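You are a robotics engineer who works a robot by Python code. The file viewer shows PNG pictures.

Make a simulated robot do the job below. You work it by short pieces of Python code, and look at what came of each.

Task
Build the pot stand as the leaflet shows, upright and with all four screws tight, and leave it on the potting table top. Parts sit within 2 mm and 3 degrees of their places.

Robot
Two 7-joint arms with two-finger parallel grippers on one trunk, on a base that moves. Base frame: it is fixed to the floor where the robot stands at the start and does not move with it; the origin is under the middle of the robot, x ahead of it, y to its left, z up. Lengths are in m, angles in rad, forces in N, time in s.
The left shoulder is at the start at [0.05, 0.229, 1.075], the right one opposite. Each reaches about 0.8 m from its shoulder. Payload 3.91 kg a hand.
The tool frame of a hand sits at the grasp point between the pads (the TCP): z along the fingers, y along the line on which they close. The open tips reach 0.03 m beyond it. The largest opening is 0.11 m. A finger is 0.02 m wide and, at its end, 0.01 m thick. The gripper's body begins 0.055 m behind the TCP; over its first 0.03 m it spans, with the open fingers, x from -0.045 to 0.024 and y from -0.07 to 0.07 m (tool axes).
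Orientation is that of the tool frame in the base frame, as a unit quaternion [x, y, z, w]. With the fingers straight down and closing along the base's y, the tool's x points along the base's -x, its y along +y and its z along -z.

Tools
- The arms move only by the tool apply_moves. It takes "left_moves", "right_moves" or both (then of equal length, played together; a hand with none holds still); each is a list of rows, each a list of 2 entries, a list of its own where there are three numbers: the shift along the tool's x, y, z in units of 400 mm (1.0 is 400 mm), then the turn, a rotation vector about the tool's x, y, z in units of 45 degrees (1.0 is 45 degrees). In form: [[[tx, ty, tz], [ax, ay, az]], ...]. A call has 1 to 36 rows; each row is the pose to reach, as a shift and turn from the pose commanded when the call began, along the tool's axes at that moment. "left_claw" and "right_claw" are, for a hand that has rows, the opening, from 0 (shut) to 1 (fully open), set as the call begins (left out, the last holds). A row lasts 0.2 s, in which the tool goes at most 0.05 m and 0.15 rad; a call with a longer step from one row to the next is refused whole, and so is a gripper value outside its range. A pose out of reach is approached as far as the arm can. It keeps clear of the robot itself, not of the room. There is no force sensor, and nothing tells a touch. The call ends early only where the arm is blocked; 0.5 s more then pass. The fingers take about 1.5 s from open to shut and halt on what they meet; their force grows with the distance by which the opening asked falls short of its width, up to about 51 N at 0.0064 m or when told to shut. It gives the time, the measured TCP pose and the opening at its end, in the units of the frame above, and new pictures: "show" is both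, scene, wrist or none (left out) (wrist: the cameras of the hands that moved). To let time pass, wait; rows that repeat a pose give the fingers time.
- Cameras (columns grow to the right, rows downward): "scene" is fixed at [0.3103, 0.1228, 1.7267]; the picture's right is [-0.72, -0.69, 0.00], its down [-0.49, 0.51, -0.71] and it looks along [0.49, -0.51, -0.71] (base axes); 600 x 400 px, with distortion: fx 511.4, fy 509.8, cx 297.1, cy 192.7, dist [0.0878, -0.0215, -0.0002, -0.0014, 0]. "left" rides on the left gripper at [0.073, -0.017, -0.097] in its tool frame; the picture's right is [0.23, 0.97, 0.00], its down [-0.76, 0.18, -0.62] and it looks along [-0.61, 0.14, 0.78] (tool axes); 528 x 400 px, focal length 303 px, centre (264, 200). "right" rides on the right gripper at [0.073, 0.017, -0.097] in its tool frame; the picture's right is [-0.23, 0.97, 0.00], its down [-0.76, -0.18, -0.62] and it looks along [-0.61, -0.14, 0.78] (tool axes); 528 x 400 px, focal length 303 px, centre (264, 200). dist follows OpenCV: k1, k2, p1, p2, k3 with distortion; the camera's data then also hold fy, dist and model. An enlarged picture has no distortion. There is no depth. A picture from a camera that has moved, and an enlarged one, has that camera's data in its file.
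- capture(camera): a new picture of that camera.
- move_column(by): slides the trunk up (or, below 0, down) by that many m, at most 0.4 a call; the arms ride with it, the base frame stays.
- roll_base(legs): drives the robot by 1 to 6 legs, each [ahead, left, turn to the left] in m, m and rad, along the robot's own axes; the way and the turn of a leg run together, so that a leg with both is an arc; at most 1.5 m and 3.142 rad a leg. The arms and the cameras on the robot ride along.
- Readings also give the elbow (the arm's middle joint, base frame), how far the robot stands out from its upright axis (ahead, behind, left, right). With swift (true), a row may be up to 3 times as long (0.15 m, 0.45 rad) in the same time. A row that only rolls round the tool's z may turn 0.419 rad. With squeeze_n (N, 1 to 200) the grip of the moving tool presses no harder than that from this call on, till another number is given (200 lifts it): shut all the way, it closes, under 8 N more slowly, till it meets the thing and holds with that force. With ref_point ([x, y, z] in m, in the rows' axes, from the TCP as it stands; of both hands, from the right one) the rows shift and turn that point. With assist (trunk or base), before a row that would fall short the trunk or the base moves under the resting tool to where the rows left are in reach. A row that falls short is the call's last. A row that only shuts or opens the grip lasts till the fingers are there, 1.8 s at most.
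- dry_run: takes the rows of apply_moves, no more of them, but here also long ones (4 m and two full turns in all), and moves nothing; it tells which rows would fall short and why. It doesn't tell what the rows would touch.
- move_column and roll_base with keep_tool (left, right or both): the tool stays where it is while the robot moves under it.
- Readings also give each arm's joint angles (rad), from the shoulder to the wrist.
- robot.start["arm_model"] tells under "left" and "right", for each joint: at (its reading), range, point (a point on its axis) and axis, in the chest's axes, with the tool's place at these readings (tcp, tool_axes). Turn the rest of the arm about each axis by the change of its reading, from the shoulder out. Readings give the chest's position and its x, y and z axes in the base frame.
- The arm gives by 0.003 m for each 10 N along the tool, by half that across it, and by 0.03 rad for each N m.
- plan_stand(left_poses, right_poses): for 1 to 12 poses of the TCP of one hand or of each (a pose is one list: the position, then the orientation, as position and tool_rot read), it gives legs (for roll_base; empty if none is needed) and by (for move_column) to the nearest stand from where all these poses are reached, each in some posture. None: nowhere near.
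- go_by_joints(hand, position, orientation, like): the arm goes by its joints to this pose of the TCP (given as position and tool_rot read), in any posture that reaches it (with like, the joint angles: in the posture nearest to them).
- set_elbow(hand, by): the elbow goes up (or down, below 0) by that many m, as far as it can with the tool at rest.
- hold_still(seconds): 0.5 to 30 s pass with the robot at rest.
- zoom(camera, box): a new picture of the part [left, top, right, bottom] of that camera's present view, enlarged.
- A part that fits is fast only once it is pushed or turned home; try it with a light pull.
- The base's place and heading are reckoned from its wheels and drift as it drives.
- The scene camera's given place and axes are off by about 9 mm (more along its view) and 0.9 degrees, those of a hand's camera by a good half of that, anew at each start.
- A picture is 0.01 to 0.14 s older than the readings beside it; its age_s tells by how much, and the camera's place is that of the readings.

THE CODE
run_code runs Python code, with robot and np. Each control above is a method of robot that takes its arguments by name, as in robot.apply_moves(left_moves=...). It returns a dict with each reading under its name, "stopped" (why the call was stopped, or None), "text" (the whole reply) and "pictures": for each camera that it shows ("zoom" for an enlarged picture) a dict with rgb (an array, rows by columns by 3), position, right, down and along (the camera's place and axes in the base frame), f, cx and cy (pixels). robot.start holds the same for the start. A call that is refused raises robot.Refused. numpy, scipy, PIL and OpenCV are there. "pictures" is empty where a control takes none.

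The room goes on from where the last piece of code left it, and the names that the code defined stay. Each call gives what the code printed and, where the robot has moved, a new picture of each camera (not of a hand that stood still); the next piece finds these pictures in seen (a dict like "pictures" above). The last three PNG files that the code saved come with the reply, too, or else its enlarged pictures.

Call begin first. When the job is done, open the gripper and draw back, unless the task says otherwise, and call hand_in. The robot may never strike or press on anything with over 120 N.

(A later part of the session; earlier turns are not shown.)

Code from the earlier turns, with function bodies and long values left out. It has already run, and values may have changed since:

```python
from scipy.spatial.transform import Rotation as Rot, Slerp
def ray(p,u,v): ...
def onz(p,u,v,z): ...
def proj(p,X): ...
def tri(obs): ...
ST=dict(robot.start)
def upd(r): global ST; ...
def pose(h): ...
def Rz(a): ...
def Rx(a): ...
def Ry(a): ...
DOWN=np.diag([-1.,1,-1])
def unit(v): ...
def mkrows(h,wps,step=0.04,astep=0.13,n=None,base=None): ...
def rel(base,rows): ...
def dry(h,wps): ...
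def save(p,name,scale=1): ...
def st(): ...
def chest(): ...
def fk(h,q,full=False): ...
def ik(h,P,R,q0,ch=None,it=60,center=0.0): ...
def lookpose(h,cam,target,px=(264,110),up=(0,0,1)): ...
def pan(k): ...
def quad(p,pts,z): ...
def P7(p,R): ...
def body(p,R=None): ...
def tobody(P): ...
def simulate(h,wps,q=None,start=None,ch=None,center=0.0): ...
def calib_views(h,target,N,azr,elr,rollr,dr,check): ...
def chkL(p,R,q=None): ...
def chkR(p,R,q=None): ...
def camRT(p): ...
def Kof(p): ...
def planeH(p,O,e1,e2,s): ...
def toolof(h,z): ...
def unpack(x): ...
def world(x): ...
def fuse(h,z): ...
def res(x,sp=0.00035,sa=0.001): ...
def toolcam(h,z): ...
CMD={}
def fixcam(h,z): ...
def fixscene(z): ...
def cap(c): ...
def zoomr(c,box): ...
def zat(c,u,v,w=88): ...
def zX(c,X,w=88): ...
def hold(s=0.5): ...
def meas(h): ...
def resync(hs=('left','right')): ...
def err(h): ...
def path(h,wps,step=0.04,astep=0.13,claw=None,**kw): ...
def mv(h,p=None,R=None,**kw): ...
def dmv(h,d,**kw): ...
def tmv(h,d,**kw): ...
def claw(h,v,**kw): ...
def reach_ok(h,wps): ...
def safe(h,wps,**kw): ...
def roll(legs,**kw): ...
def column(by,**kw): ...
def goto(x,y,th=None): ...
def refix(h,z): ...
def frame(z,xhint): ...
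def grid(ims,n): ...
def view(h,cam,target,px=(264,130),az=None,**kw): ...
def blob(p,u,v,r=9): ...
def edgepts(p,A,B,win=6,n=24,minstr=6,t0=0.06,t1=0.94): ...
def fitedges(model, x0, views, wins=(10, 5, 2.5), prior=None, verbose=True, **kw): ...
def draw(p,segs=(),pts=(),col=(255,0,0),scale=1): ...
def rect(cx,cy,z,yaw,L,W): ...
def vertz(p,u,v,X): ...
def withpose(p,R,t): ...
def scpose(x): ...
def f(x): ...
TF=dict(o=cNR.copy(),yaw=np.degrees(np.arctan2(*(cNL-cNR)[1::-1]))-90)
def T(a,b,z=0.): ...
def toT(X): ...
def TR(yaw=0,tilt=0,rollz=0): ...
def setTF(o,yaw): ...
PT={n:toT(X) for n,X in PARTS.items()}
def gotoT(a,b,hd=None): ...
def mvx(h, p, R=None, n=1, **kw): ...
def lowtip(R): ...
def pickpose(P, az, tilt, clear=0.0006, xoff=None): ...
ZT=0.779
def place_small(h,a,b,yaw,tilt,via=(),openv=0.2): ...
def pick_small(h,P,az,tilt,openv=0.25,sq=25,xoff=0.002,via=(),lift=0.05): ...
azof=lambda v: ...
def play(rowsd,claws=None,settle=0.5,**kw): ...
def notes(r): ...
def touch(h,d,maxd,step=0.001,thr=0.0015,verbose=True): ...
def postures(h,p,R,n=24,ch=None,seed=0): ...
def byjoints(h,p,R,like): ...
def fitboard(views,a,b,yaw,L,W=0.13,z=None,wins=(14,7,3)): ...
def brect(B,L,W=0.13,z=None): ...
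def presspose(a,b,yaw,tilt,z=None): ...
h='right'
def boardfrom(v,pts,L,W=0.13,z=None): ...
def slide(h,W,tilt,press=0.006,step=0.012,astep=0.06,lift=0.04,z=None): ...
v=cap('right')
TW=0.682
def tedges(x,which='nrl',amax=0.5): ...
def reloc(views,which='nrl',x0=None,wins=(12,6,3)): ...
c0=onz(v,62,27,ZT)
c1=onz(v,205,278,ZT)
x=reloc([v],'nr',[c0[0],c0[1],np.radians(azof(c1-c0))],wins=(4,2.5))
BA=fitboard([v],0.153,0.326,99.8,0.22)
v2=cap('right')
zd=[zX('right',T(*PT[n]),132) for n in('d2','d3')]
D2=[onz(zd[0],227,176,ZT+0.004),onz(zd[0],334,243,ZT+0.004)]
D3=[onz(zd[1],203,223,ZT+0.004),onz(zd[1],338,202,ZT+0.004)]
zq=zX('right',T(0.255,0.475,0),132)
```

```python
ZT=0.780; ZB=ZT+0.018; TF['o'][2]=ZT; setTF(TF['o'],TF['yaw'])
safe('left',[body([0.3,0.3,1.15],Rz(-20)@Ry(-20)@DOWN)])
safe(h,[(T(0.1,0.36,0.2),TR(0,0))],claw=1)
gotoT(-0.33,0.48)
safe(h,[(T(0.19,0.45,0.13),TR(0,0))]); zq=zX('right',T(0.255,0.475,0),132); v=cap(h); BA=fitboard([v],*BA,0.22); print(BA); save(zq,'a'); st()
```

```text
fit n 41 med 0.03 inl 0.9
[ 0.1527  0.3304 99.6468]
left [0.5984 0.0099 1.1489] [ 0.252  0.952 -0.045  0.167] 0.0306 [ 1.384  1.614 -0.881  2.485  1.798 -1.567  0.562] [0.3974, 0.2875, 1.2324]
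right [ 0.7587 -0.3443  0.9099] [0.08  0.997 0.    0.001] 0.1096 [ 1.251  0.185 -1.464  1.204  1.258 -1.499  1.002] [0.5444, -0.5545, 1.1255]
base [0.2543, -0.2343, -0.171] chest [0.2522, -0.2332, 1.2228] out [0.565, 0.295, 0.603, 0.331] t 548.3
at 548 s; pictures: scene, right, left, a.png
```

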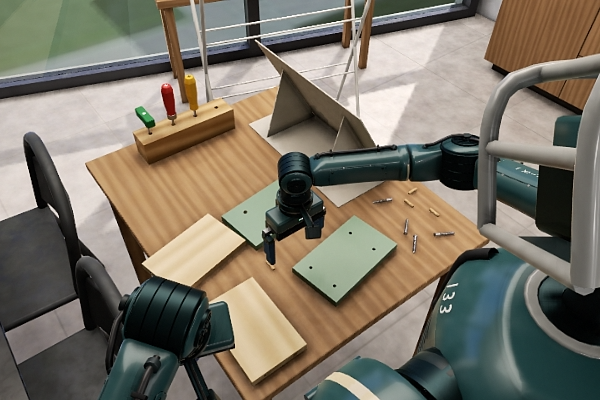

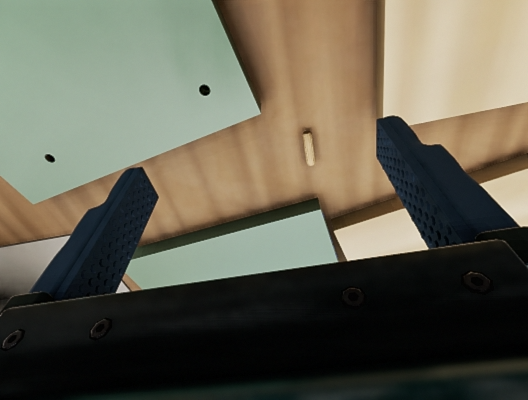

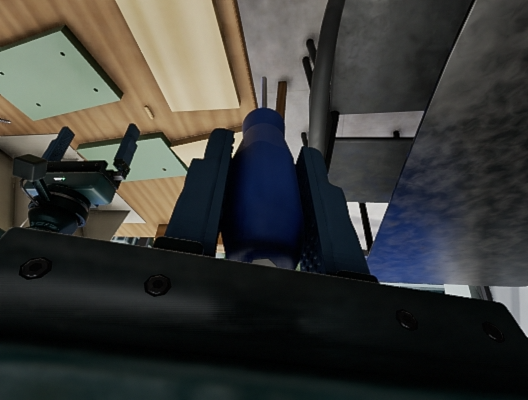

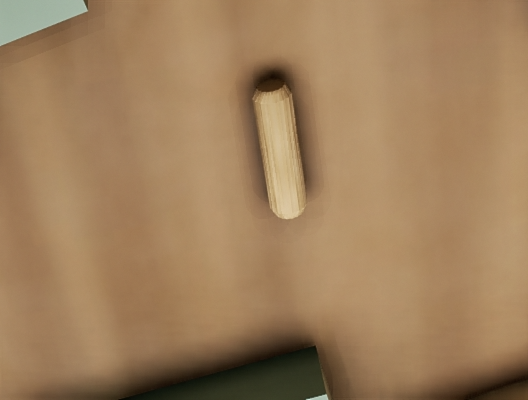

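```python
def pick_end(h,E,dirv,tilt,back=0.004,sq=30,openv=0.2,via=()):
    # the low (+x) fingertip corner lands 'back' along the part from its end E
    az=azof(dirv); R=Rz(az)@Ry(-tilt)@DOWN; C=np.array(E)+unit([dirv[0],dirv[1],0])*back; C[2]=ZT+0.0006
    p=C-R@[0.01,0,0.03]
    safe(h,list(via)+[(p+[0,0,0.05],R)],claw=openv); mvx(h,p+[0,0,0.012],R,step=0.02); dmv(h,[0,0,-0.009],step=0.01)
    e,ok=touch(h,[0,0,-1],0.009,thr=0.0013)
    pm,Rm=meas(h); print('tip z',round(pm[2]-lowtip(Rm),4),'xy err',(pm-p)[:2]*1000)
    if not ok: raise RuntimeError('no contact')
    dmv(h,[0,0,e+0.0003]); w=claw(h,0,squeeze_n=sq); Tg=meas(h); dmv(h,[0,0,0.05],step=0.015); print('width',w,ST[h+'_grip_width'])
    return Tg
E1=onz(zq,271,86,ZT+0.004); E2=onz(zq,288,210,ZT+0.004); print(toT(E1),toT(E2),np.linalg.norm(E2-E1))
Tg=pick_end(h,E1,E2-E1,27)
dax=Tg[1].T@unit(E2-E1); dtip=Tg[1].T@(E1+unit(E2-E1)*0.03-Tg[0]); print(dax,dtip)
save(zat(h,255,150,132),'a')
HOLE=T(BA[0],BA[1],0.018)+Rz(TF['yaw']+BA[2])@[0.081,-0.035,0]; print(toT(HOLE))
for yw in(30,60,90):
    R=TR(yw,63,180); p=HOLE+[0,0,0.03]-R@dtip
    print(yw,[(o[0],o[1],toT(o[2])) for o in postures(h,p,R,12)[:2]])
```

```text
[0.2274 0.4801 0.004 ] [0.2565 0.4796 0.004 ] 0.029145121191775893
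touch [-1.4, -0.3, -0.4, 1.0, 2.2] at [ 0.8006 -0.3218  0.8114]
tip z 0.7801 xy err [-0.1397 -0.2015]
width 0.0063 0.0063
[-0.8924  0.0001  0.4513] [-0.0149  0.      0.0378]
[0.1736 0.4162 0.018 ]
30 [(0.68, array([ 0.7224,  0.7175, -1.4767,  1.8311, -0.3223, -0.6373, -1.7528]), array([-0.1194,  0.0604,  0.2587])), (0.52, array([ 0.2623,  0.56  , -0.8727,  1.8311, -0.02  , -0.5628, -2.4832]), array([-0.2008,  0.0986,  0.1843]))]
60 [(0.91, array([ 0.8966,  0.7884, -1.5526,  1.6075, -0.9296,  0.1263, -1.2215]), array([-0.1021,  0.0432,  0.2975])), (0.82, array([ 1.0323,  0.7809, -1.7443,  1.6074,  0.0613,  0.0802, -2.1236]), array([-0.085 ,  0.0445,  0.3195]))]
90 [(0.94, array([ 0.7329,  0.5401, -1.0064,  1.1483, -1.073 ,  1.0528, -1.577 ]), array([-0.0917,  0.1039,  0.2456])), (0.66, array([ 1.2007,  0.5863, -1.9071,  1.1481, -0.1818,  0.8082, -1.9912]), array([-0.0354,  0.0923,  0.3392]))]
at 564 s; pictures: scene, right, a.png
```

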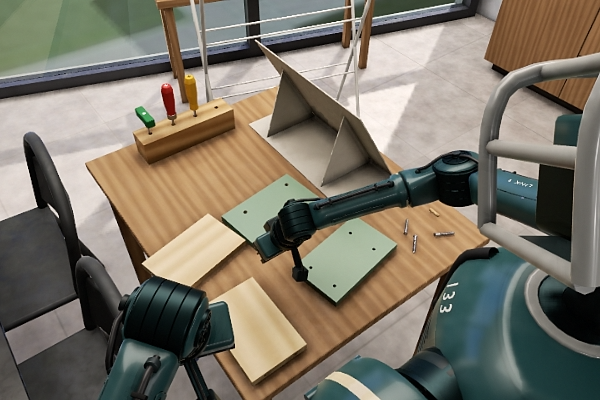

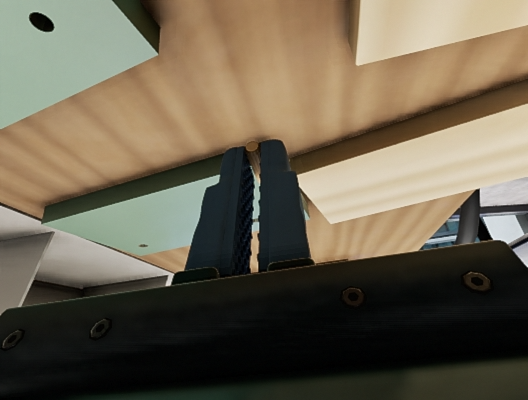

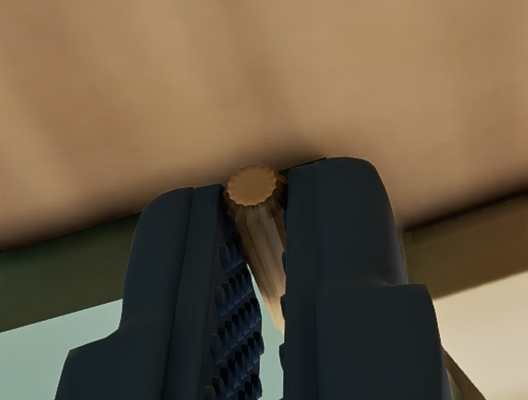

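```python
def aim(ax_tool,tip_tool,target,direction,Rhint):
    # tool pose that puts the held axis along 'direction' and its tip on target
    a=Rhint@unit(ax_tool); d=unit(direction); v=np.cross(a,d); ang=np.arctan2(np.linalg.norm(v),a@d)
    R=(Rot.from_rotvec(unit(v)*ang).as_matrix() if ang>1e-6 else np.eye(3))@Rhint
    return np.array(target)-R@np.array(tip_tool),R
p,R=aim(dax,dtip,HOLE+[0,0,0.012],[0,0,-1],TR(95,63,180))
safe(h,[(T(0.18,0.42,0.17),TR(0,27)),(T(0.17,0.40,0.17),TR(45,45,-90)),(p+[0,0,0.1],R)]); st()
def leftview(target,az,el,d=0.38,px=(215,50),rollv=0):
    a=np.radians(TF['yaw']+az); e=np.radians(el); dv=np.array([np.cos(a)*np.cos(e),np.sin(a)*np.cos(e),-np.sin(e)])
    up=Rot.from_rotvec(dv*np.radians(rollv)).apply([0,0,1.])
    return lookpose('left',np.array(target)-dv*d,target,px=px,up=up)
pl,Rl=leftview(HOLE,-100,35,0.40); print(toT(pl),toT(pl+Rl@[0,0,0.147]),toT(pl-Rl@[0,0,0.19])); print(reach_ok('left',[(T(0.1,0.75,0.34),TR(-60,30)),(pl,Rl)]))
```

```text
left [0.5986 0.0092 1.1498] [ 0.252  0.952 -0.045  0.167] 0.0306 [ 1.384  1.614 -0.88   2.485  1.798 -1.567  0.562] [0.3939, 0.291, 1.2347]
right [ 0.7371 -0.4016  0.9405] [ 0.624  0.581  0.383 -0.356] 0.0063 [ 1.223  0.679 -1.646  1.288 -0.522  0.93  -1.676] [0.4644, -0.6832, 1.1342]
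base [0.2543, -0.2343, -0.171] chest [0.2534, -0.2329, 1.2217] out [0.572, 0.295, 0.603, 0.472] t 572.7
[0.229  0.618  0.2267] [0.2301 0.5186 0.1185] [0.2276 0.7466 0.3666]
(True, 'every row is in reach')
at 573 s; pictures: scene, right
```

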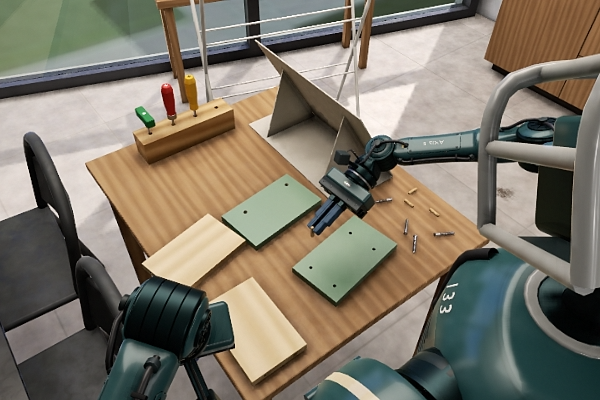

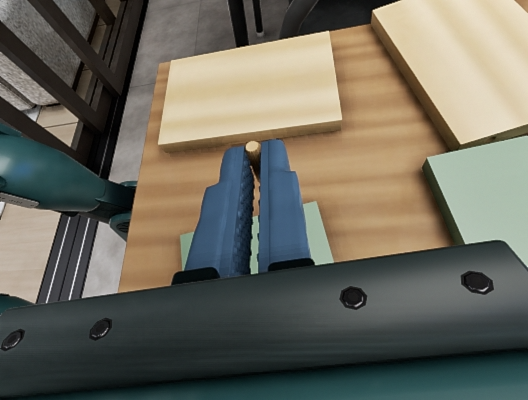

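```python
safe('left',[(T(0.1,0.75,0.34),TR(-60,30)),(pl,Rl)])
mvx(h,p+[0,0,-0.006],R,step=0.02)
u1=zX('left',HOLE+[0,0,0.012],60); u2=zX('scene',HOLE+[0,0,0.012],40)
pm,Rm=meas(h); tipw=pm+Rm@dtip
save(grid([draw(u,[(tipw,tipw-Rm@dax*0.03)],[HOLE]) for u in(u1,u2)],2),'a'); print(err(h)); st()
```

```text
(array([ 0.3486,  0.1622, -0.9252]), array([-0.9684, -5.1256,  0.5647]))
left [ 0.8261 -0.188   1.0083] [ 0.781  0.509 -0.239  0.271] 0.0306 [ 1.136  0.658 -1.073  1.288  1.822 -1.295 -1.347] [0.6027, 0.117, 1.1252]
right [ 0.7355 -0.4036  0.8347] [ 0.621  0.583  0.385 -0.357] 0.0063 [ 1.005  0.503 -1.581  0.93  -0.511  1.025 -1.927] [0.4755, -0.6406, 1.0719]
base [0.2543, -0.2343, -0.171] chest [0.2518, -0.233, 1.2234] out [0.617, 0.295, 0.477, 0.42] t 579.1
at 579 s; pictures: scene, right, left, a.png
```

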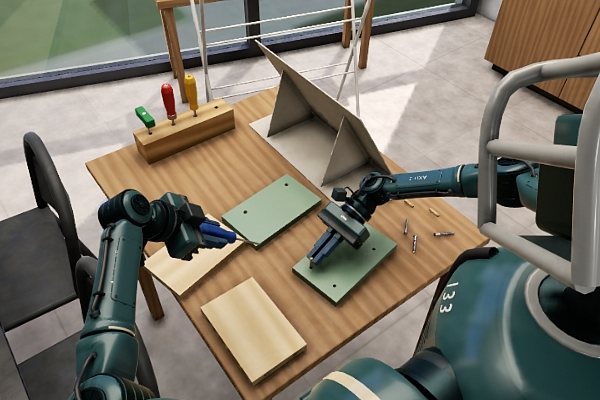

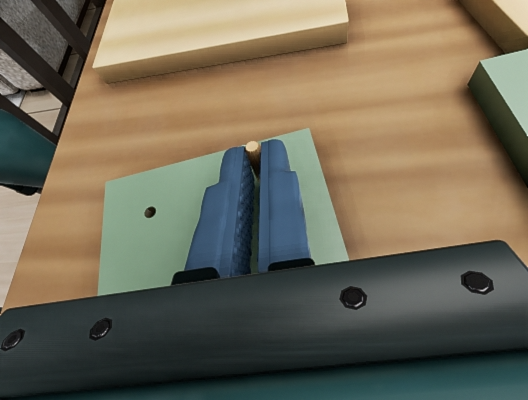

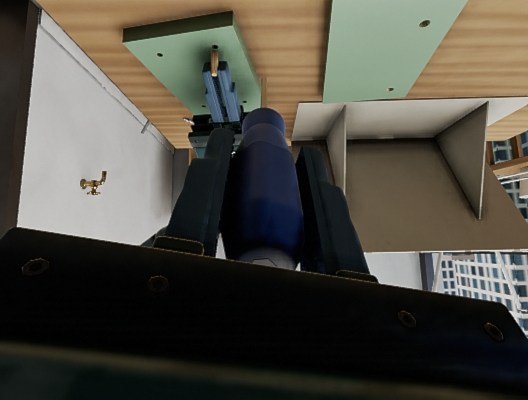

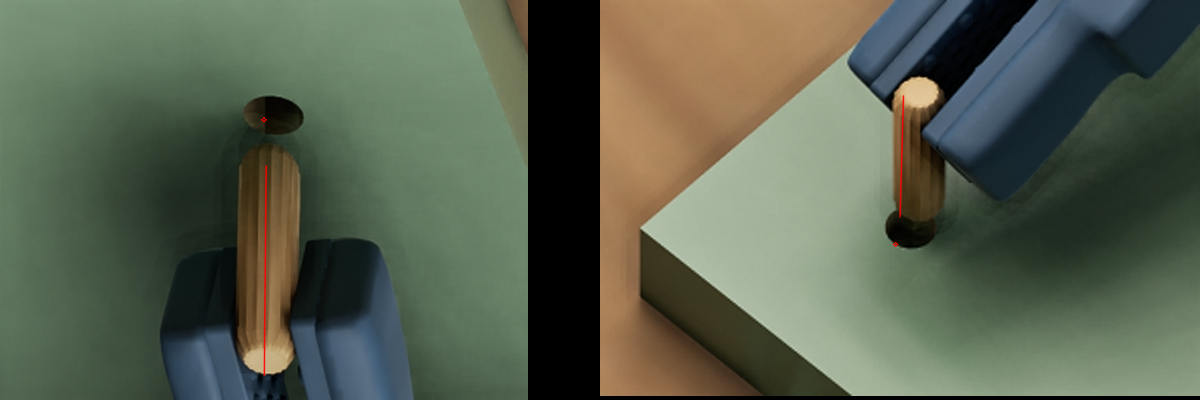

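```python
def axisline(obs):
    # obs: (view,(u1,v1),(u2,v2)) -> point, direction
    N=[];c=[]
    for p,a,b in obs:
        o,d1=ray(p,*a); _,d2=ray(p,*b); n=unit(np.cross(d1,d2)); N.append(n); c.append(n@o)
    N=np.array(N); d=np.linalg.svd(N)[2][-1]; X=np.linalg.lstsq(np.vstack([N,d]),np.r_[c,0],rcond=None)[0]
    return X,d
def offset(obs,holes):
    X,d=axisline(obs); H,e=tri([(o[0],*q) for o,q in zip(obs,holes)])
    F=X+d*((H-X)@d); return H-F,d,H,e
def cylsil(A,B,r,p):
    A=np.array(A);B=np.array(B); n=unit(np.cross(B-A,(A+B)/2-p['position']))
    return [(A+n*r,B+n*r),(A-n*r,B-n*r)]
d_,ax,H,e=offset([(u1,(270,180),(268,359)),(u2,(319,200),(318,92))],[(273.5,115),(310,229)]); print(d_*1000,ax,H,e)
d_[2]=0; dmv(h,d_+[0,0,-0.002])
u1=zX('left',HOLE+[0,0,0.012],60); u2=zX('scene',HOLE+[0,0,0.012],40); save(grid([u1,u2],2),'a'); print(err(h))
```

```text
[ 1.3814  0.7494 -0.0206] [0.0013 0.025  0.9997] [ 0.739  -0.3804  0.7956] [0.0010107705589367216, 0.0010107705589364915]
(array([ 0.5518,  0.5102, -0.1296]), array([-1.949 , -4.1634,  1.2005]))
at 580 s; pictures: scene, a.png
```

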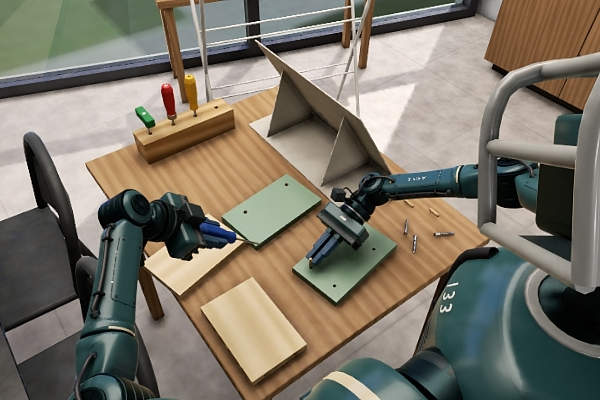

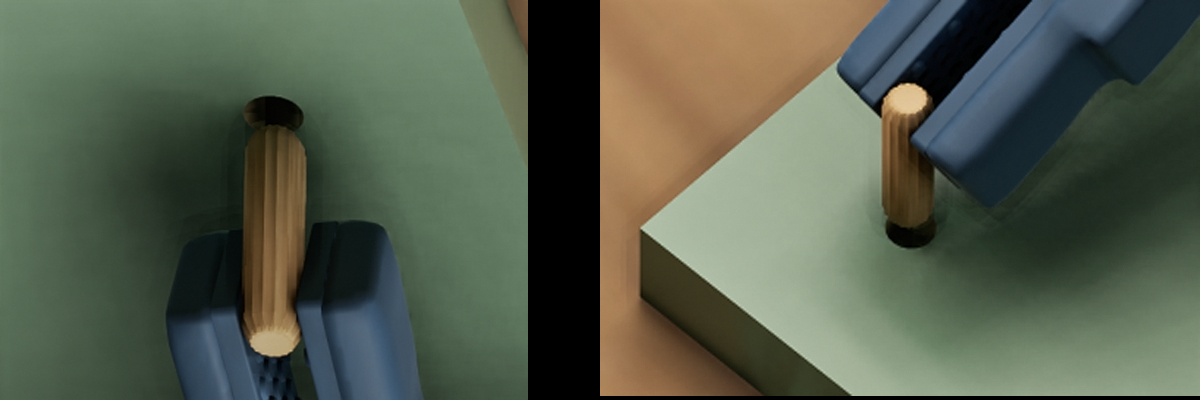

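```python
d_,ax,H,e=offset([(u1,(276,170),(272,344)),(u2,(308.5,210),(307,98))],[(273.5,115),(310,229)]); print(d_*1000); d_[2]=0
dmv(h,d_*0.7)
z0=meas(h)[0][2]
e,ok=touch(h,[0,0,-1],0.011,thr=0.003); print('went down',z0-meas(h)[0][2])
u1=zX('left',HOLE+[0,0,0.012],60); u2=zX('scene',HOLE+[0,0,0.012],40); save(grid([u1,u2],2),'a'); print(err(h))
```

```text
[ 0.1159 -0.2739  0.0104]
touch [-0.1, 1.2, 0.7, 0.3, 1.0, 0.7, 1.2, 0.8, 1.8, 1.6, 2.1] at [ 0.7378 -0.4051  0.8242]
went down 0.008886672546648544
(array([ 0.3598, -1.1552,  1.9482]), array([-0.5894,  2.0042,  2.2362]))
at 591 s; pictures: scene, right, a.png
```

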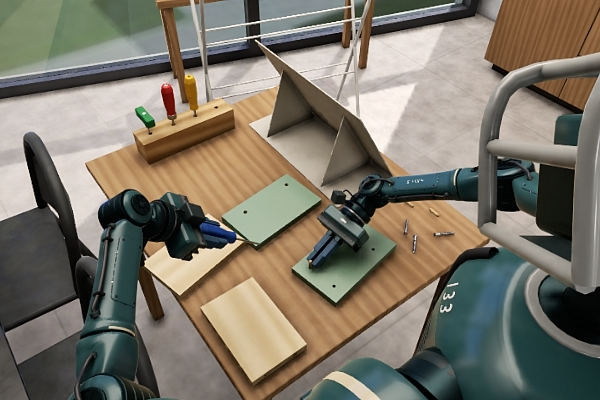

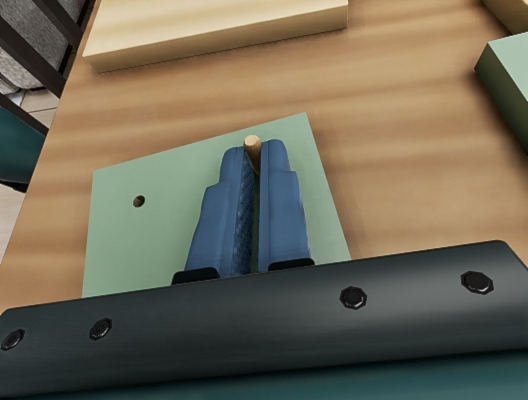

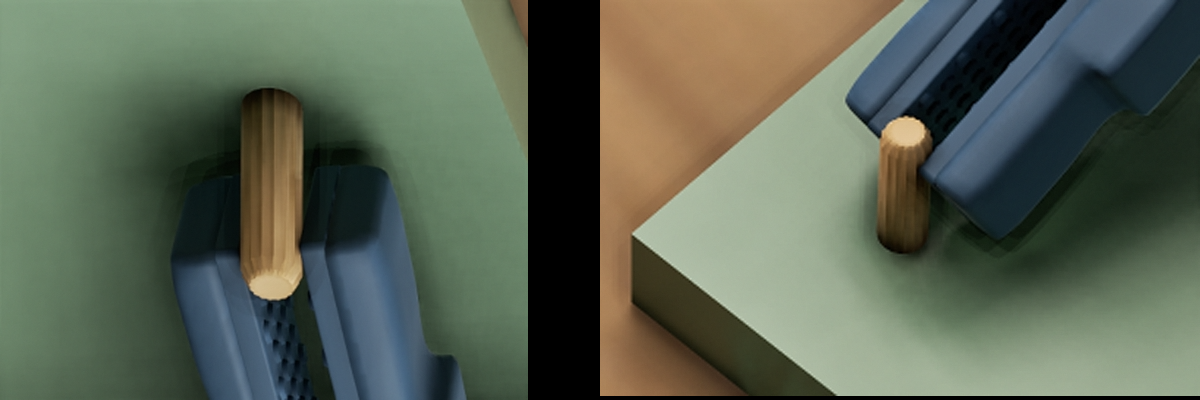

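```python
dmv(h,[0,0,0.001]); claw(h,0.2); tmv(h,[0,0,-0.04],step=0.015); dmv(h,[0,0,0.06])
u1=zX('left',HOLE+[0,0,0.012],60); u2=zX('scene',HOLE+[0,0,0.012],40); save(grid([u1,u2],2),'a')
safe(h,[(T(0.16,0.38,0.17),TR(45,30,-90)),(T(0.16,0.40,0.15),TR(10,0,0))]); st()
```

```text
left [ 0.8257 -0.1867  1.0087] [ 0.781  0.509 -0.239  0.271] 0.0306 [ 1.126  0.654 -1.075  1.283  1.82  -1.286 -1.358] [0.6026, 0.1178, 1.1269]
right [ 0.7226 -0.3905  0.9291] [-0.008  1.    -0.001  0.001] 0.0224 [ 1.639  0.328 -2.025  1.477  1.682 -1.15   0.922] [0.5428, -0.601, 1.2431]
base [0.2543, -0.2343, -0.171] chest [0.2516, -0.2322, 1.229] out [0.617, 0.295, 0.476, 0.383] t 604.3
at 604 s; pictures: scene, right, a.png
```

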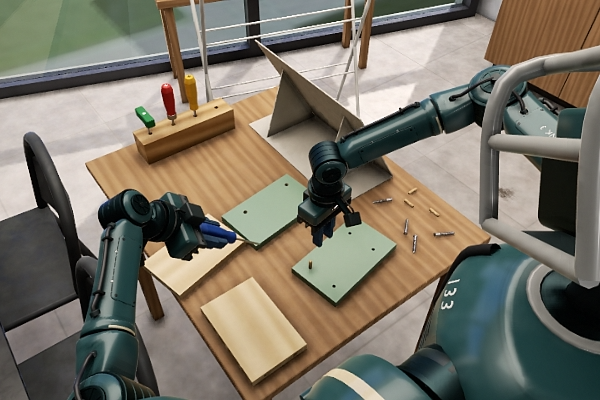

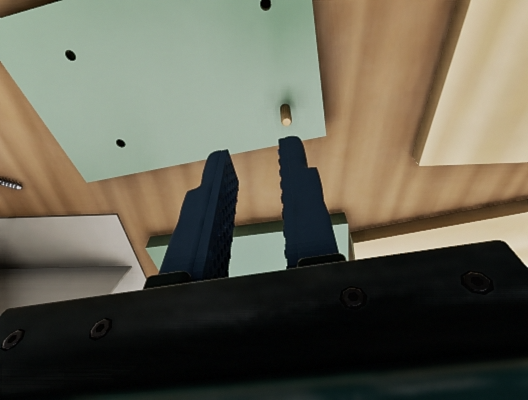

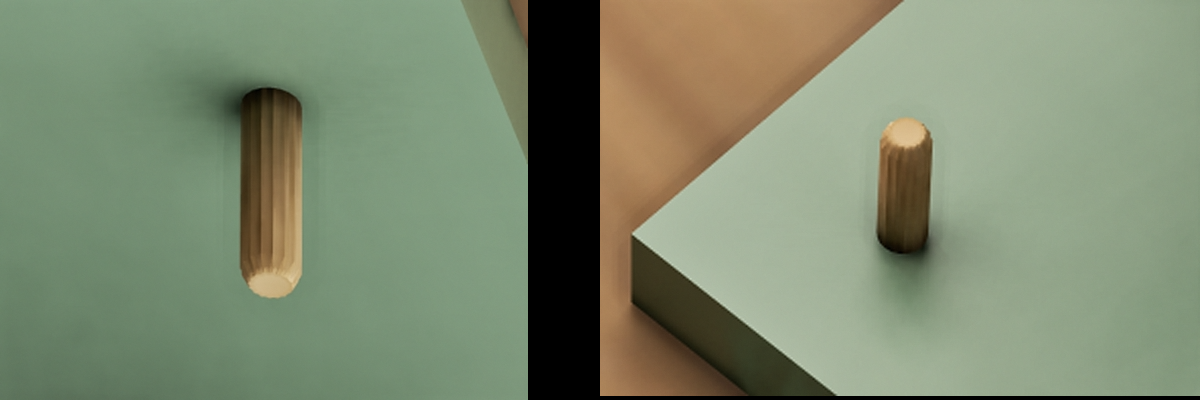

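```python
base=onz(u1,271,107,ZB); print('height',vertz(u1,272,286,base)-ZB, base)
v=cap(h); top=onz(v,286.5,122,ZB+0.025); print(top)
def press(h,maxgive,maxd,step=0.0015,d=(0,0,-1)):
    d=unit(d); p0=meas(h)[0]; c0=CMD[h][0].copy(); log=[]; s=0
    while s<maxd-1e-9:
        r=dmv(h,d*step); s+=step
        if r.get('stopped'): break
        tr=(meas(h)[0]-p0)@d; g=(CMD[h][0]-c0)@d-tr; log.append((round(float(tr*1000),1),round(float(g*1000),1)))
        if g>maxgive: break
    print('travel,give',log); return log
QUIET=True
claw(h,0,squeeze_n=200); R=TR(10,0); mvx(h,top+[0,0,0.033],R,step=0.02)
log=press(h,0.012,0.03)
u3=zX('left',HOLE+[0,0,0.012],60)
dmv(h,[0,0,0.015],step=0.005); dmv(h,[0,0,0.06])
u1=zX('left',HOLE+[0,0,0.012],60); save(grid([u3,u1],2),'a')
```

```text
height 0.02558649666789481 [ 0.7402 -0.3748  0.798 ]
[ 0.74   -0.3755  0.823 ]
travel,give [(1.2, 0.3), (2.7, 0.3), (3.7, 0.8), (4.1, 1.9), (4.0, 3.5), (4.2, 4.8), (5.0, 5.5), (6.0, 6.0), (6.8, 6.7), (7.7, 7.3), (8.8, 7.7), (8.7, 9.3), (9.5, 10.0), (9.8, 11.2), (10.3, 12.2)]
at 625 s; pictures: scene, right, a.png
```

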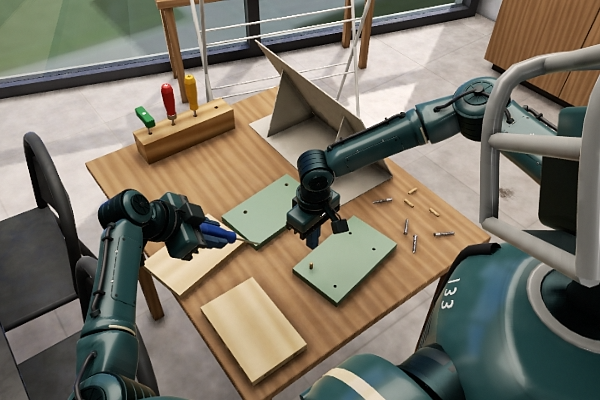

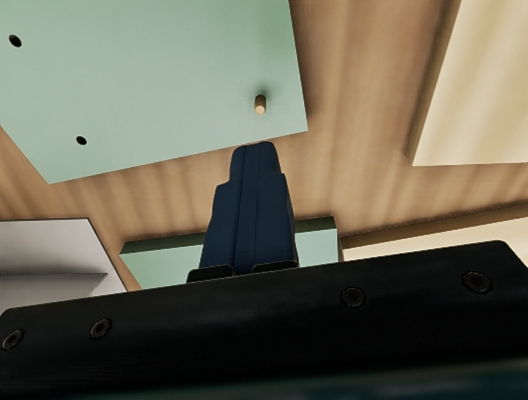

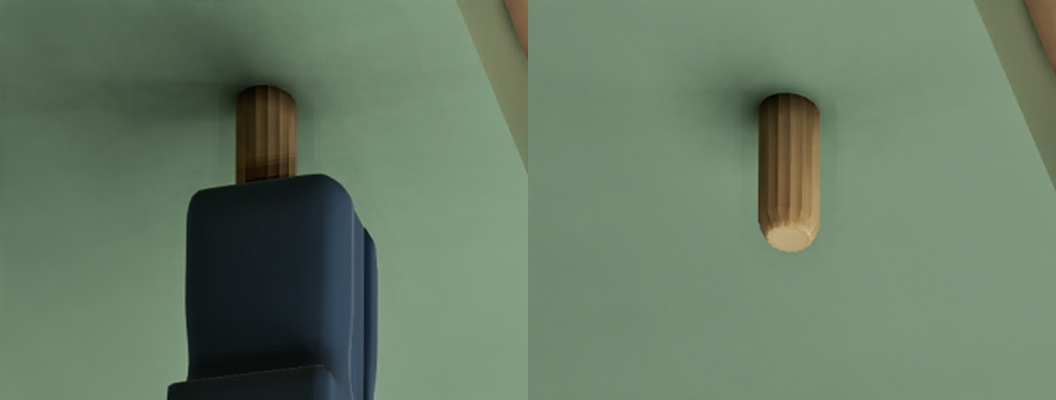

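```python
base=onz(u1,261,112,ZB); print('height',vertz(u1,261,239,base)-ZB)
v=cap(h); top=onz(v,260.5,109,ZB+0.018); print(top)
mvx(h,top+[0,0,0.033],R,step=0.02); log=press(h,0.016,0.026,step=0.002)
dmv(h,[0,0,0.02],step=0.005); dmv(h,[0,0,0.06])
u4=zX('left',HOLE+[0,0,0.012],60); save(grid([u1,u4],2),'a')
```

```text
height 0.018268103193650242
[ 0.738  -0.3755  0.816 ]
travel,give [(3.1, -1.1), (3.3, 0.7), (3.6, 2.4), (3.6, 4.4), (3.4, 6.6), (3.7, 8.3), (3.6, 10.4), (3.6, 12.4), (3.7, 14.3), (3.8, 16.2)]
at 640 s; pictures: scene, a.png
```

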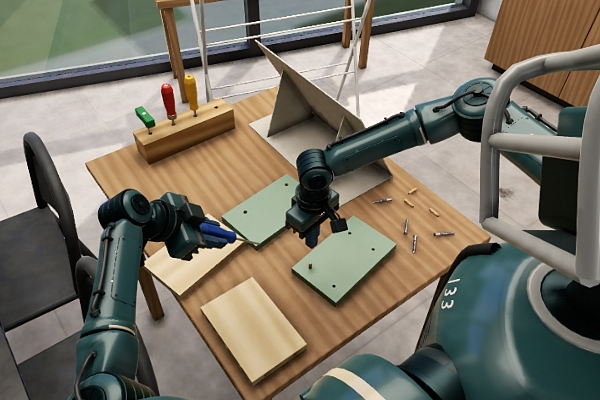

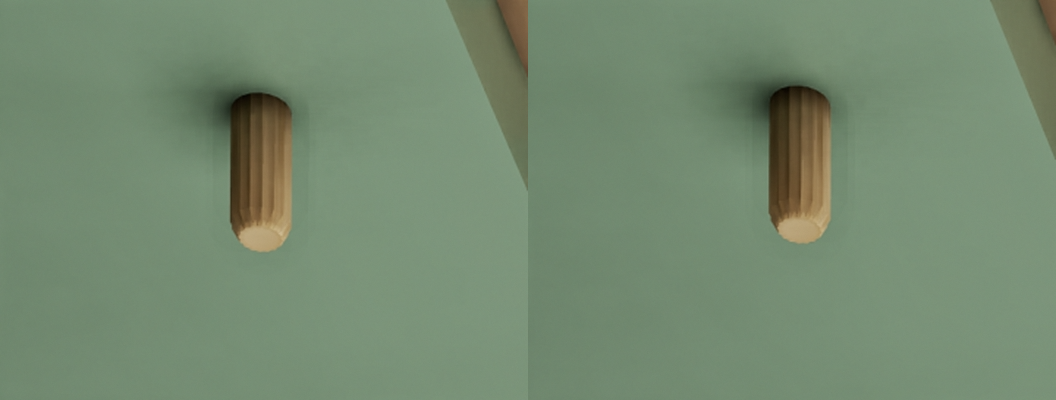

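```python
safe('left',[(T(0.1,0.75,0.36),TR(-60,30)),body([0.27,0.47,1.17],Rz(10)@Ry(-15)@DOWN)])
safe(h,[(T(0.06,0.56,0.22),TR(10,-10))],claw=1); v=cap(h)
Bs2=fitboard([v],0.132,0.595,0,0.2); print(Bs2)
x=fitedges(lambda x,k:tedges(x,'nl'),[TF['o'][0],TF['o'][1],np.radians(TF['yaw'])],[v],wins=(8,4,2.5)); print(x[:2]-TF['o'][:2],np.degrees(x[2])-TF['yaw'])
save(draw(v,brect(Bs2,0.2)+tedges(x,'nl')),'a'); st()
```

```text
fit n 96 med 0.4 inl 1.0
[ 0.1318  0.5993 -0.1098]
fit n 96 med 0.16 inl 0.91
[-0.0005  0.0046] -0.14032734395682844
left [0.6015 0.1836 1.1718] [-0.002  0.991  0.     0.13 ] 0.0306 [ 1.299  2.014 -0.92   2.185  1.801 -1.587  0.414] [0.2785, 0.2838, 1.2701]
right [ 0.6488 -0.2169  1.002 ] [-0.007  0.996  0.001 -0.086] 0.1096 [ 1.693 -0.044 -1.848  1.414  1.908 -1.372  1.194] [0.5714, -0.4863, 1.2639]
base [0.2543, -0.2342, -0.171] chest [0.2518, -0.2332, 1.2299] out [0.466, 0.295, 0.579, 0.295] t 646.4
at 646 s; pictures: scene, right, left, a.png
```

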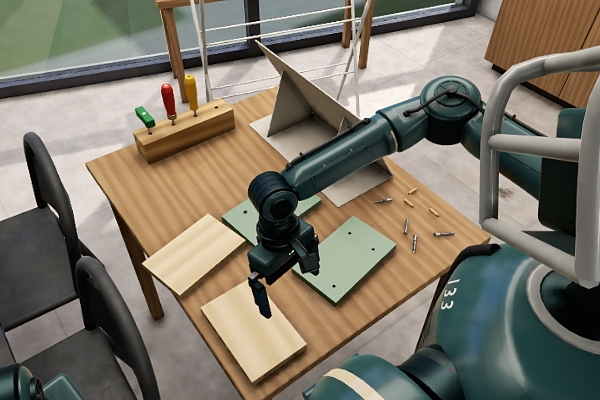

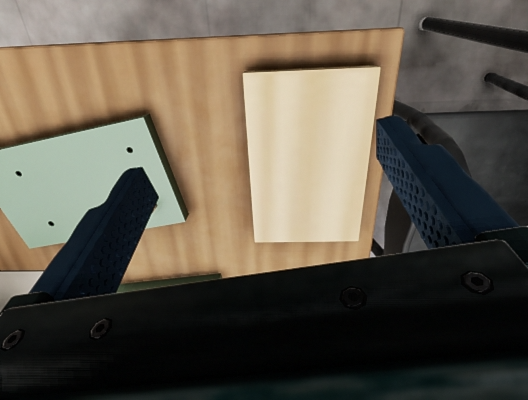

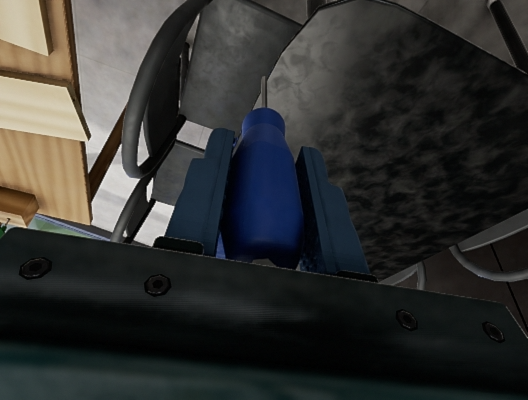

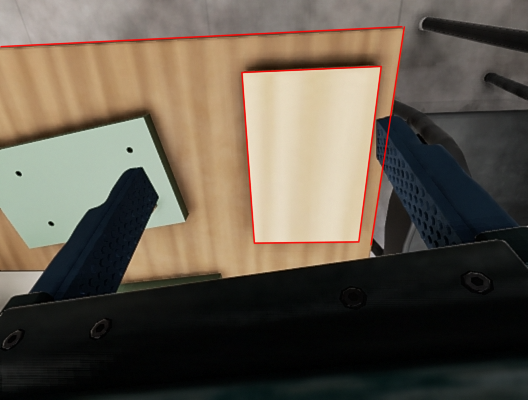

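```python
claw(h,0.7)
slide(h,[(Bs2[0]+0.02,Bs2[1],0),(0.058,0.57,0)],0,press=0.002)
safe(h,[(T(0.0,0.53,0.2),TR(10,-10))],claw=1); v=cap(h)
Bs2=fitboard([v],0.038,0.57,0,0.2); print(Bs2); save(draw(v,brect(Bs2,0.2)+tedges(x,'nl')),'a')
```

```text
press (array([0.7426, 0.7722, 3.5676]), array([ 0.2373,  0.8888, -4.8299]))
   (array([2.2619, 1.799 , 2.6735]), array([ 0.1381, -4.9935, -2.6128]))
fit n 91 med 0.37 inl 0.71
[ 0.0546  0.5757 -1.3107]
at 660 s; pictures: scene, right, a.png
```

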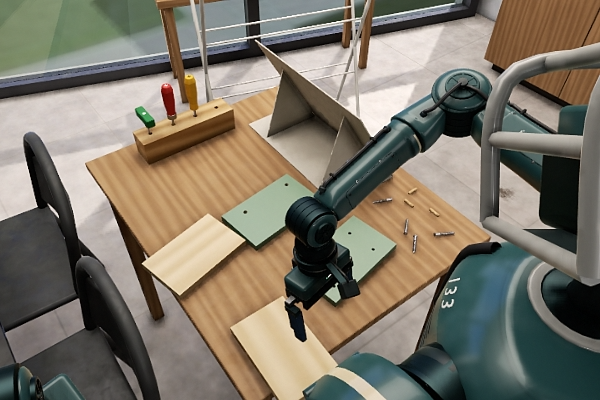

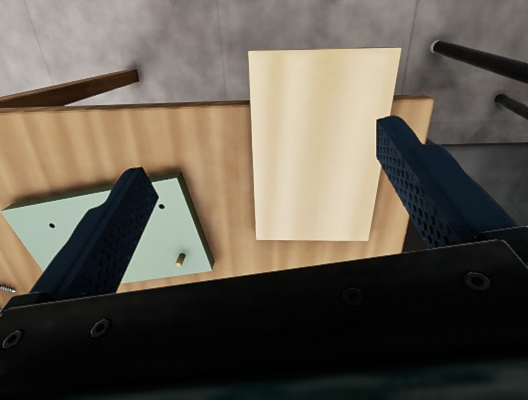

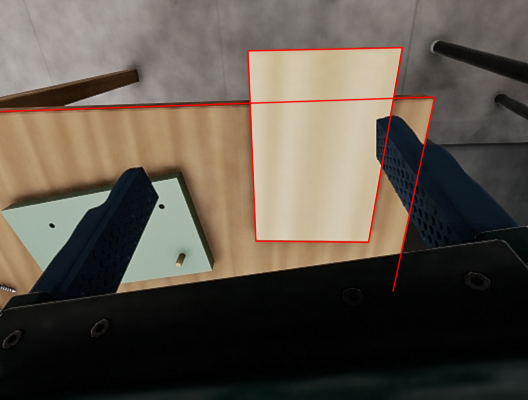

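```python
def hook(h,a0,b0,a1,b1,yaw=0,tilt=0,openv=0.8,zt=0.006):
    R=TR(yaw,tilt); c=np.array([0.01,0,0.03])
    P=lambda a,b:T(a,b,zt)-R@c
    safe(h,[(P(a0,b0)+[0,0,0.05],R)],claw=openv); mvx(h,P(a0,b0),R,step=0.02)
    off=CMD[h][0]-P(a0,b0); path(h,[(P(a1,b1)+off,None)],step=0.008); print(err(h))
    d=unit(P(a0,b0)-P(a1,b1)); dmv(h,d*0.005); dmv(h,[0,0,0.05])
hook(h,Bs2[0]+0.112,Bs2[1],0.136,Bs2[1])
safe(h,[(T(0.0,0.53,0.2),TR(10,-10))],claw=1); v=cap(h)
X0=T(0.037,Bs2[1]); xx=fitedges(lambda x,k:rect(x[0],x[1],ZB,*x[2:]),[X0[0],X0[1],np.radians(TF['yaw']),0.2,0.13],[v]); print(xx,toT([xx[0],xx[1],ZB]))
X0=T(BA[0],BA[1]); xa=fitedges(lambda x,k:rect(x[0],x[1],ZB,*x[2:]),[X0[0],X0[1],np.radians(TF['yaw']+BA[2]),0.22,0.13],[v]); print(xa)
Bs2=fitboard([v],0.037,Bs2[1],0,0.2); print(Bs2)
```

```text
(array([ 1.7833, -0.9693,  2.0585]), array([-0.1924, -0.389 , -6.6625]))
fit n 92 med 0.06 inl 0.99
[ 0.6276 -0.1998 -0.1609  0.1981  0.1289] [0.0366 0.5732 0.018 ]
fit n 82 med 0.07 inl 0.89
[ 0.7121 -0.4571  1.5842  0.22    0.144 ]
fit n 92 med 0.42 inl 0.72
[ 0.0374  0.5734 -0.1872]
at 671 s; pictures: scene
```

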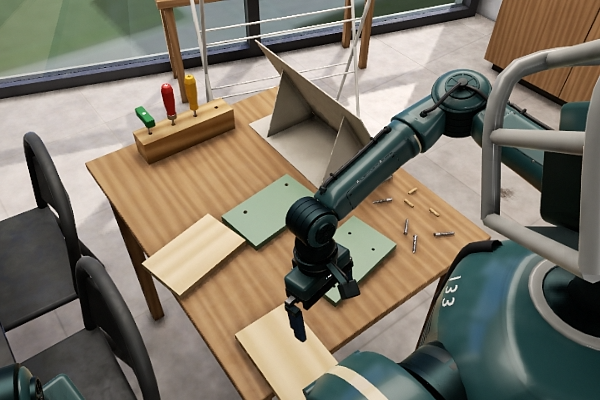

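```python
gotoT(-0.62,0.56); column(-0.05)
Rg=TR(Bs2[2],90,90); print(Rg.T@(Rz(TF['yaw'])))
G=T(Bs2[0]-0.099+0.022,Bs2[1]-0.025,0.009)
w=[(T(-0.17,0.5,0.15),TR(0,45,45)),(G-Rg[:,2]*0.1,Rg),(G,Rg)]
print(reach_ok(h,w),simulate(h,w,start=CMD[h],center=0.1)); st()
```

```text
[[ 0.0033  1.     -0.    ]
 [ 0.      0.      1.    ]
 [ 1.     -0.0033 -0.    ]]
(False, 'right hand would fall short: row 2, 3 (row 2: joint 7 at its end (1 is at the shoulder); short by 0.025 m and 0.175 rad; another posture of the arm reaches the last pose; with assist the robot looks for a place from which the rows are in reach)') (array([ 0.4264, -0.0464, -0.94  ,  0.8988, -1.5704, -0.8435,  3.002 ]), np.float64(0.18717782887958648), np.float64(0.0))
left [0.3214 0.3121 1.1221] [-0.008  0.991  0.     0.13 ] 0.0305 [ 1.309  2.019 -0.956  2.197  1.784 -1.566  0.414] [0.0001, 0.4093, 1.2282]
right [ 0.3114 -0.1086  0.9308] [-0.013  0.996 -0.002 -0.087] 0.1096 [ 1.669  0.051 -1.892  1.71   1.81  -1.271  1.393] [0.2973, -0.3905, 1.2117]
base [-0.0238, -0.1071, -0.159] chest [-0.0208, -0.1105, 1.1883] out [0.418, 0.295, 0.578, 0.295] t 675.4
at 675 s; pictures: scene, right, left
```

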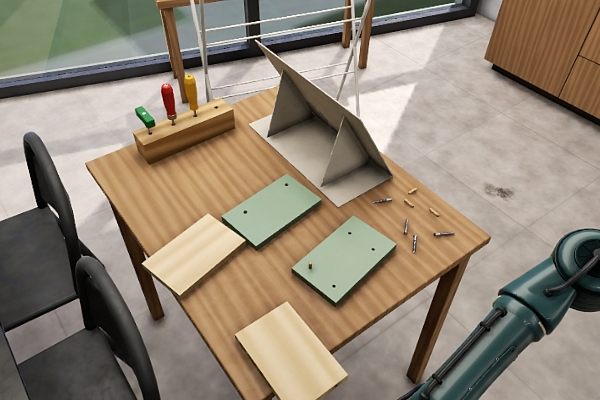

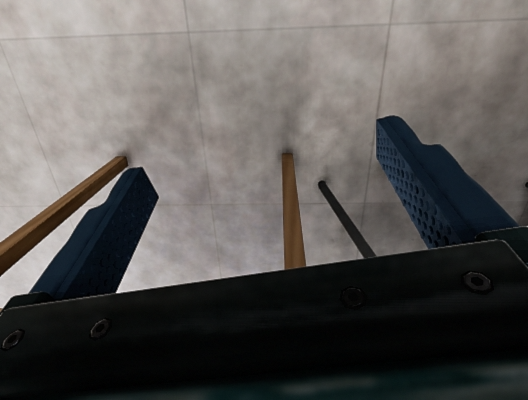

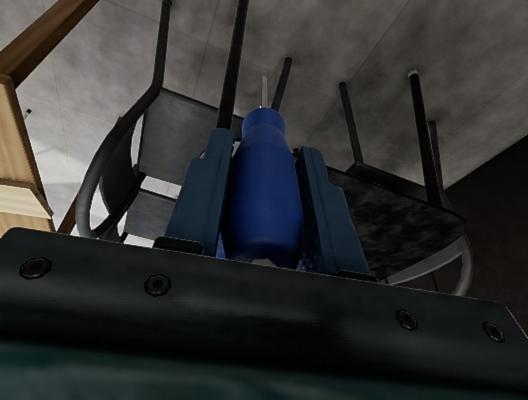

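```python
Rg=TR(Bs2[2],90,-90)
w=[(T(-0.17,0.5,0.13),TR(0,45,-45)),(G-Rg[:,2]*0.09,Rg),(G,Rg)]
print(reach_ok(h,w),simulate(h,w,start=CMD[h],center=0.1))
safe(h,w[:2],claw=0.6); mvx(h,G-Rg[:,2]*0.075,Rg); v=cap(h); st()
def boxsegs(c,R,dims,p,occ=(),sub=1,skip=None):
    d=np.array(dims)/2; cam=R.T@(p['position']-c); S=[]
    for ax in range(3):
        i,j=[k for k in range(3) if k!=ax]
        for si in(-1,1):
            for sj in(-1,1):
                if not(cam[i]*si>d[i] or cam[j]*sj>d[j]): continue
                A=np.zeros(3);A[i]=si*d[i];A[j]=sj*d[j];B=A.copy();A[ax]=-d[ax];B[ax]=d[ax]
                if skip and skip(A,B): continue
                n=1 if dims[ax]<0.03 else sub
                S+=[(A+(B-A)*k/n,A+(B-A)*(k+1)/n) for k in range(n)]
    return [(c+R@A,c+R@B) for A,B in S]
SD=[0.2,0.13,0.018]
save(draw(v,boxsegs(T(Bs2[0],Bs2[1],0.009),Rz(TF['yaw']+Bs2[2]),SD,v),scale=2),'a')
```

```text
(True, 'every row is in reach') (array([ 0.9503, -0.0288, -2.1313,  0.894 , -0.5182, -1.3162,  0.794 ]), np.float64(4.715916204690537e-16), np.float64(0.19638261548742753))
left [0.3201 0.3108 1.1223] [-0.008  0.991  0.     0.13 ] 0.0305 [ 1.306  2.019 -0.951  2.196  1.787 -1.566  0.414] [-0.0008, 0.4112, 1.2277]
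right [ 0.4765 -0.2009  0.7899] [ 0.456 -0.536  0.54  -0.461] 0.0664 [ 1.021 -0.019 -2.334  1.194 -0.38  -1.609  0.826] [0.2479, -0.3649, 1.0122]
base [-0.0238, -0.1071, -0.159] chest [-0.0225, -0.11, 1.1867] out [0.536, 0.295, 0.578, 0.295] t 682.6
at 683 s; pictures: scene, right, a.png
```

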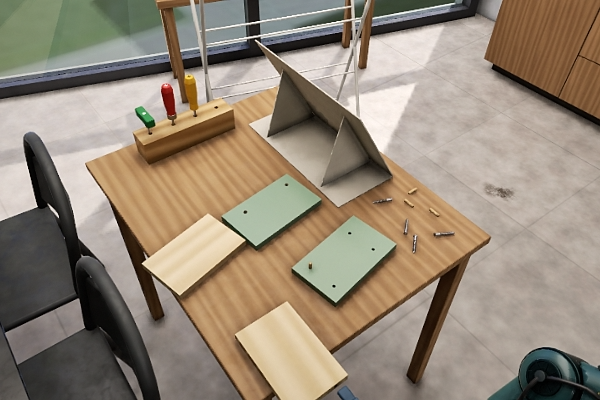

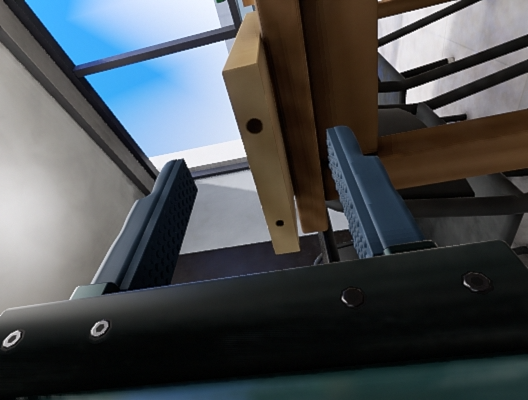

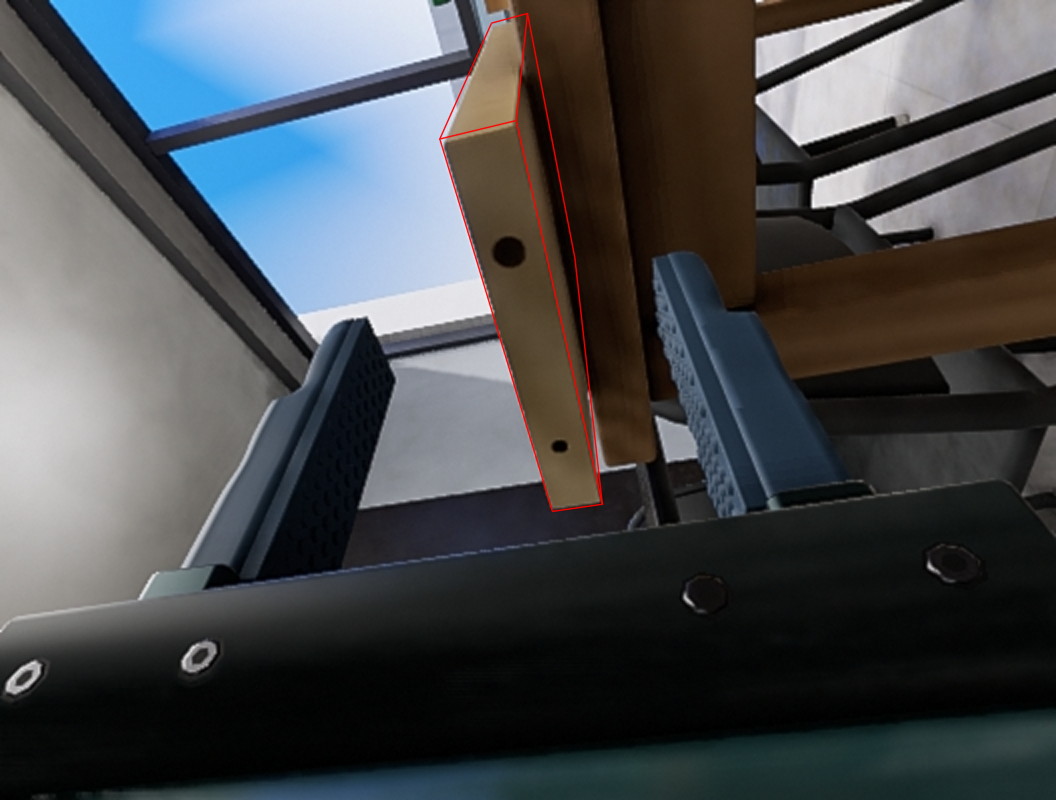

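```python
ze=zat(h,262,135,330)
c0=T(Bs2[0],Bs2[1],0.009)
mod=lambda x,k:boxsegs(x[:3],Rz(np.degrees(x[3])),[0.2,x[4],x[5]],ze,skip=lambda A,B:A[0]>0)
xs=fitedges(mod,[*c0,np.radians(TF['yaw']+Bs2[2]),0.13,0.018],[ze],wins=(6,3),prior=[.002,.002,.003,.004,.002,.002],minstr=3); print(xs,toT(xs[:3]))
Rs=Rz(np.degrees(xs[3]))
for uv in((254.5,125.5),(279.5,222.5)):
    X=ray(v,*uv); X=X[0]+X[1]*0.15; u_,v_=proj(ze,X); b=blob(ze,u_,v_,r=17 if uv[1]<200 else 9); o,d=ray(ze,*b[:2]); ol,dl=Rs.T@(o-xs[:3]),Rs.T@d; print((ol+dl*(-0.1-ol[0])/dl[0])*1000)
G=xs[:3]+Rs@[-0.1+0.022,-0.025,0]; Rg=Rs@Ry(-90)@DOWN@Rz(-90); print(toT(G))
mvx(h,G,Rg,step=0.015,claw=0.45); print(err(h))
print(claw(h,0,squeeze_n=200),err(h)); Tg=meas(h)
HELD=(Tg[1].T@(xs[:3]-Tg[0]),Tg[1].T@Rs); print(HELD)
dmv(h,[0,0,0.03],step=0.01); print(err(h)); dmv(h,[0,0,0.1],step=0.025)
```

```text
fit n 152 med 0.18 inl 0.72
[ 0.629  -0.1994  0.789  -0.1611  0.1285  0.0176] [0.0378 0.5738 0.009 ]
[-100.      -34.7415    0.2237]
[-100.       34.8078    0.3031]
[-0.0403  0.549   0.009 ]
(array([ 0.0966,  0.4051, -1.2362]), array([0.907 , 2.5343, 1.9761]))
0.0179 (array([ 0.5671, -0.5013, -1.1483]), array([0.8253, 7.1433, 2.3312]))
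(array([-0.0251,  0.0006,  0.077 ]), array([[ 0.0007, -1.    , -0.0004],
       [-0.0018,  0.0004, -1.    ],
       [ 1.    ,  0.0007, -0.0018]]))
(array([ 0.8781, -0.7361, -1.8078]), array([-0.8386,  5.3736,  1.9361]))
at 690 s; pictures: scene, right, 1379_zoom.png
```

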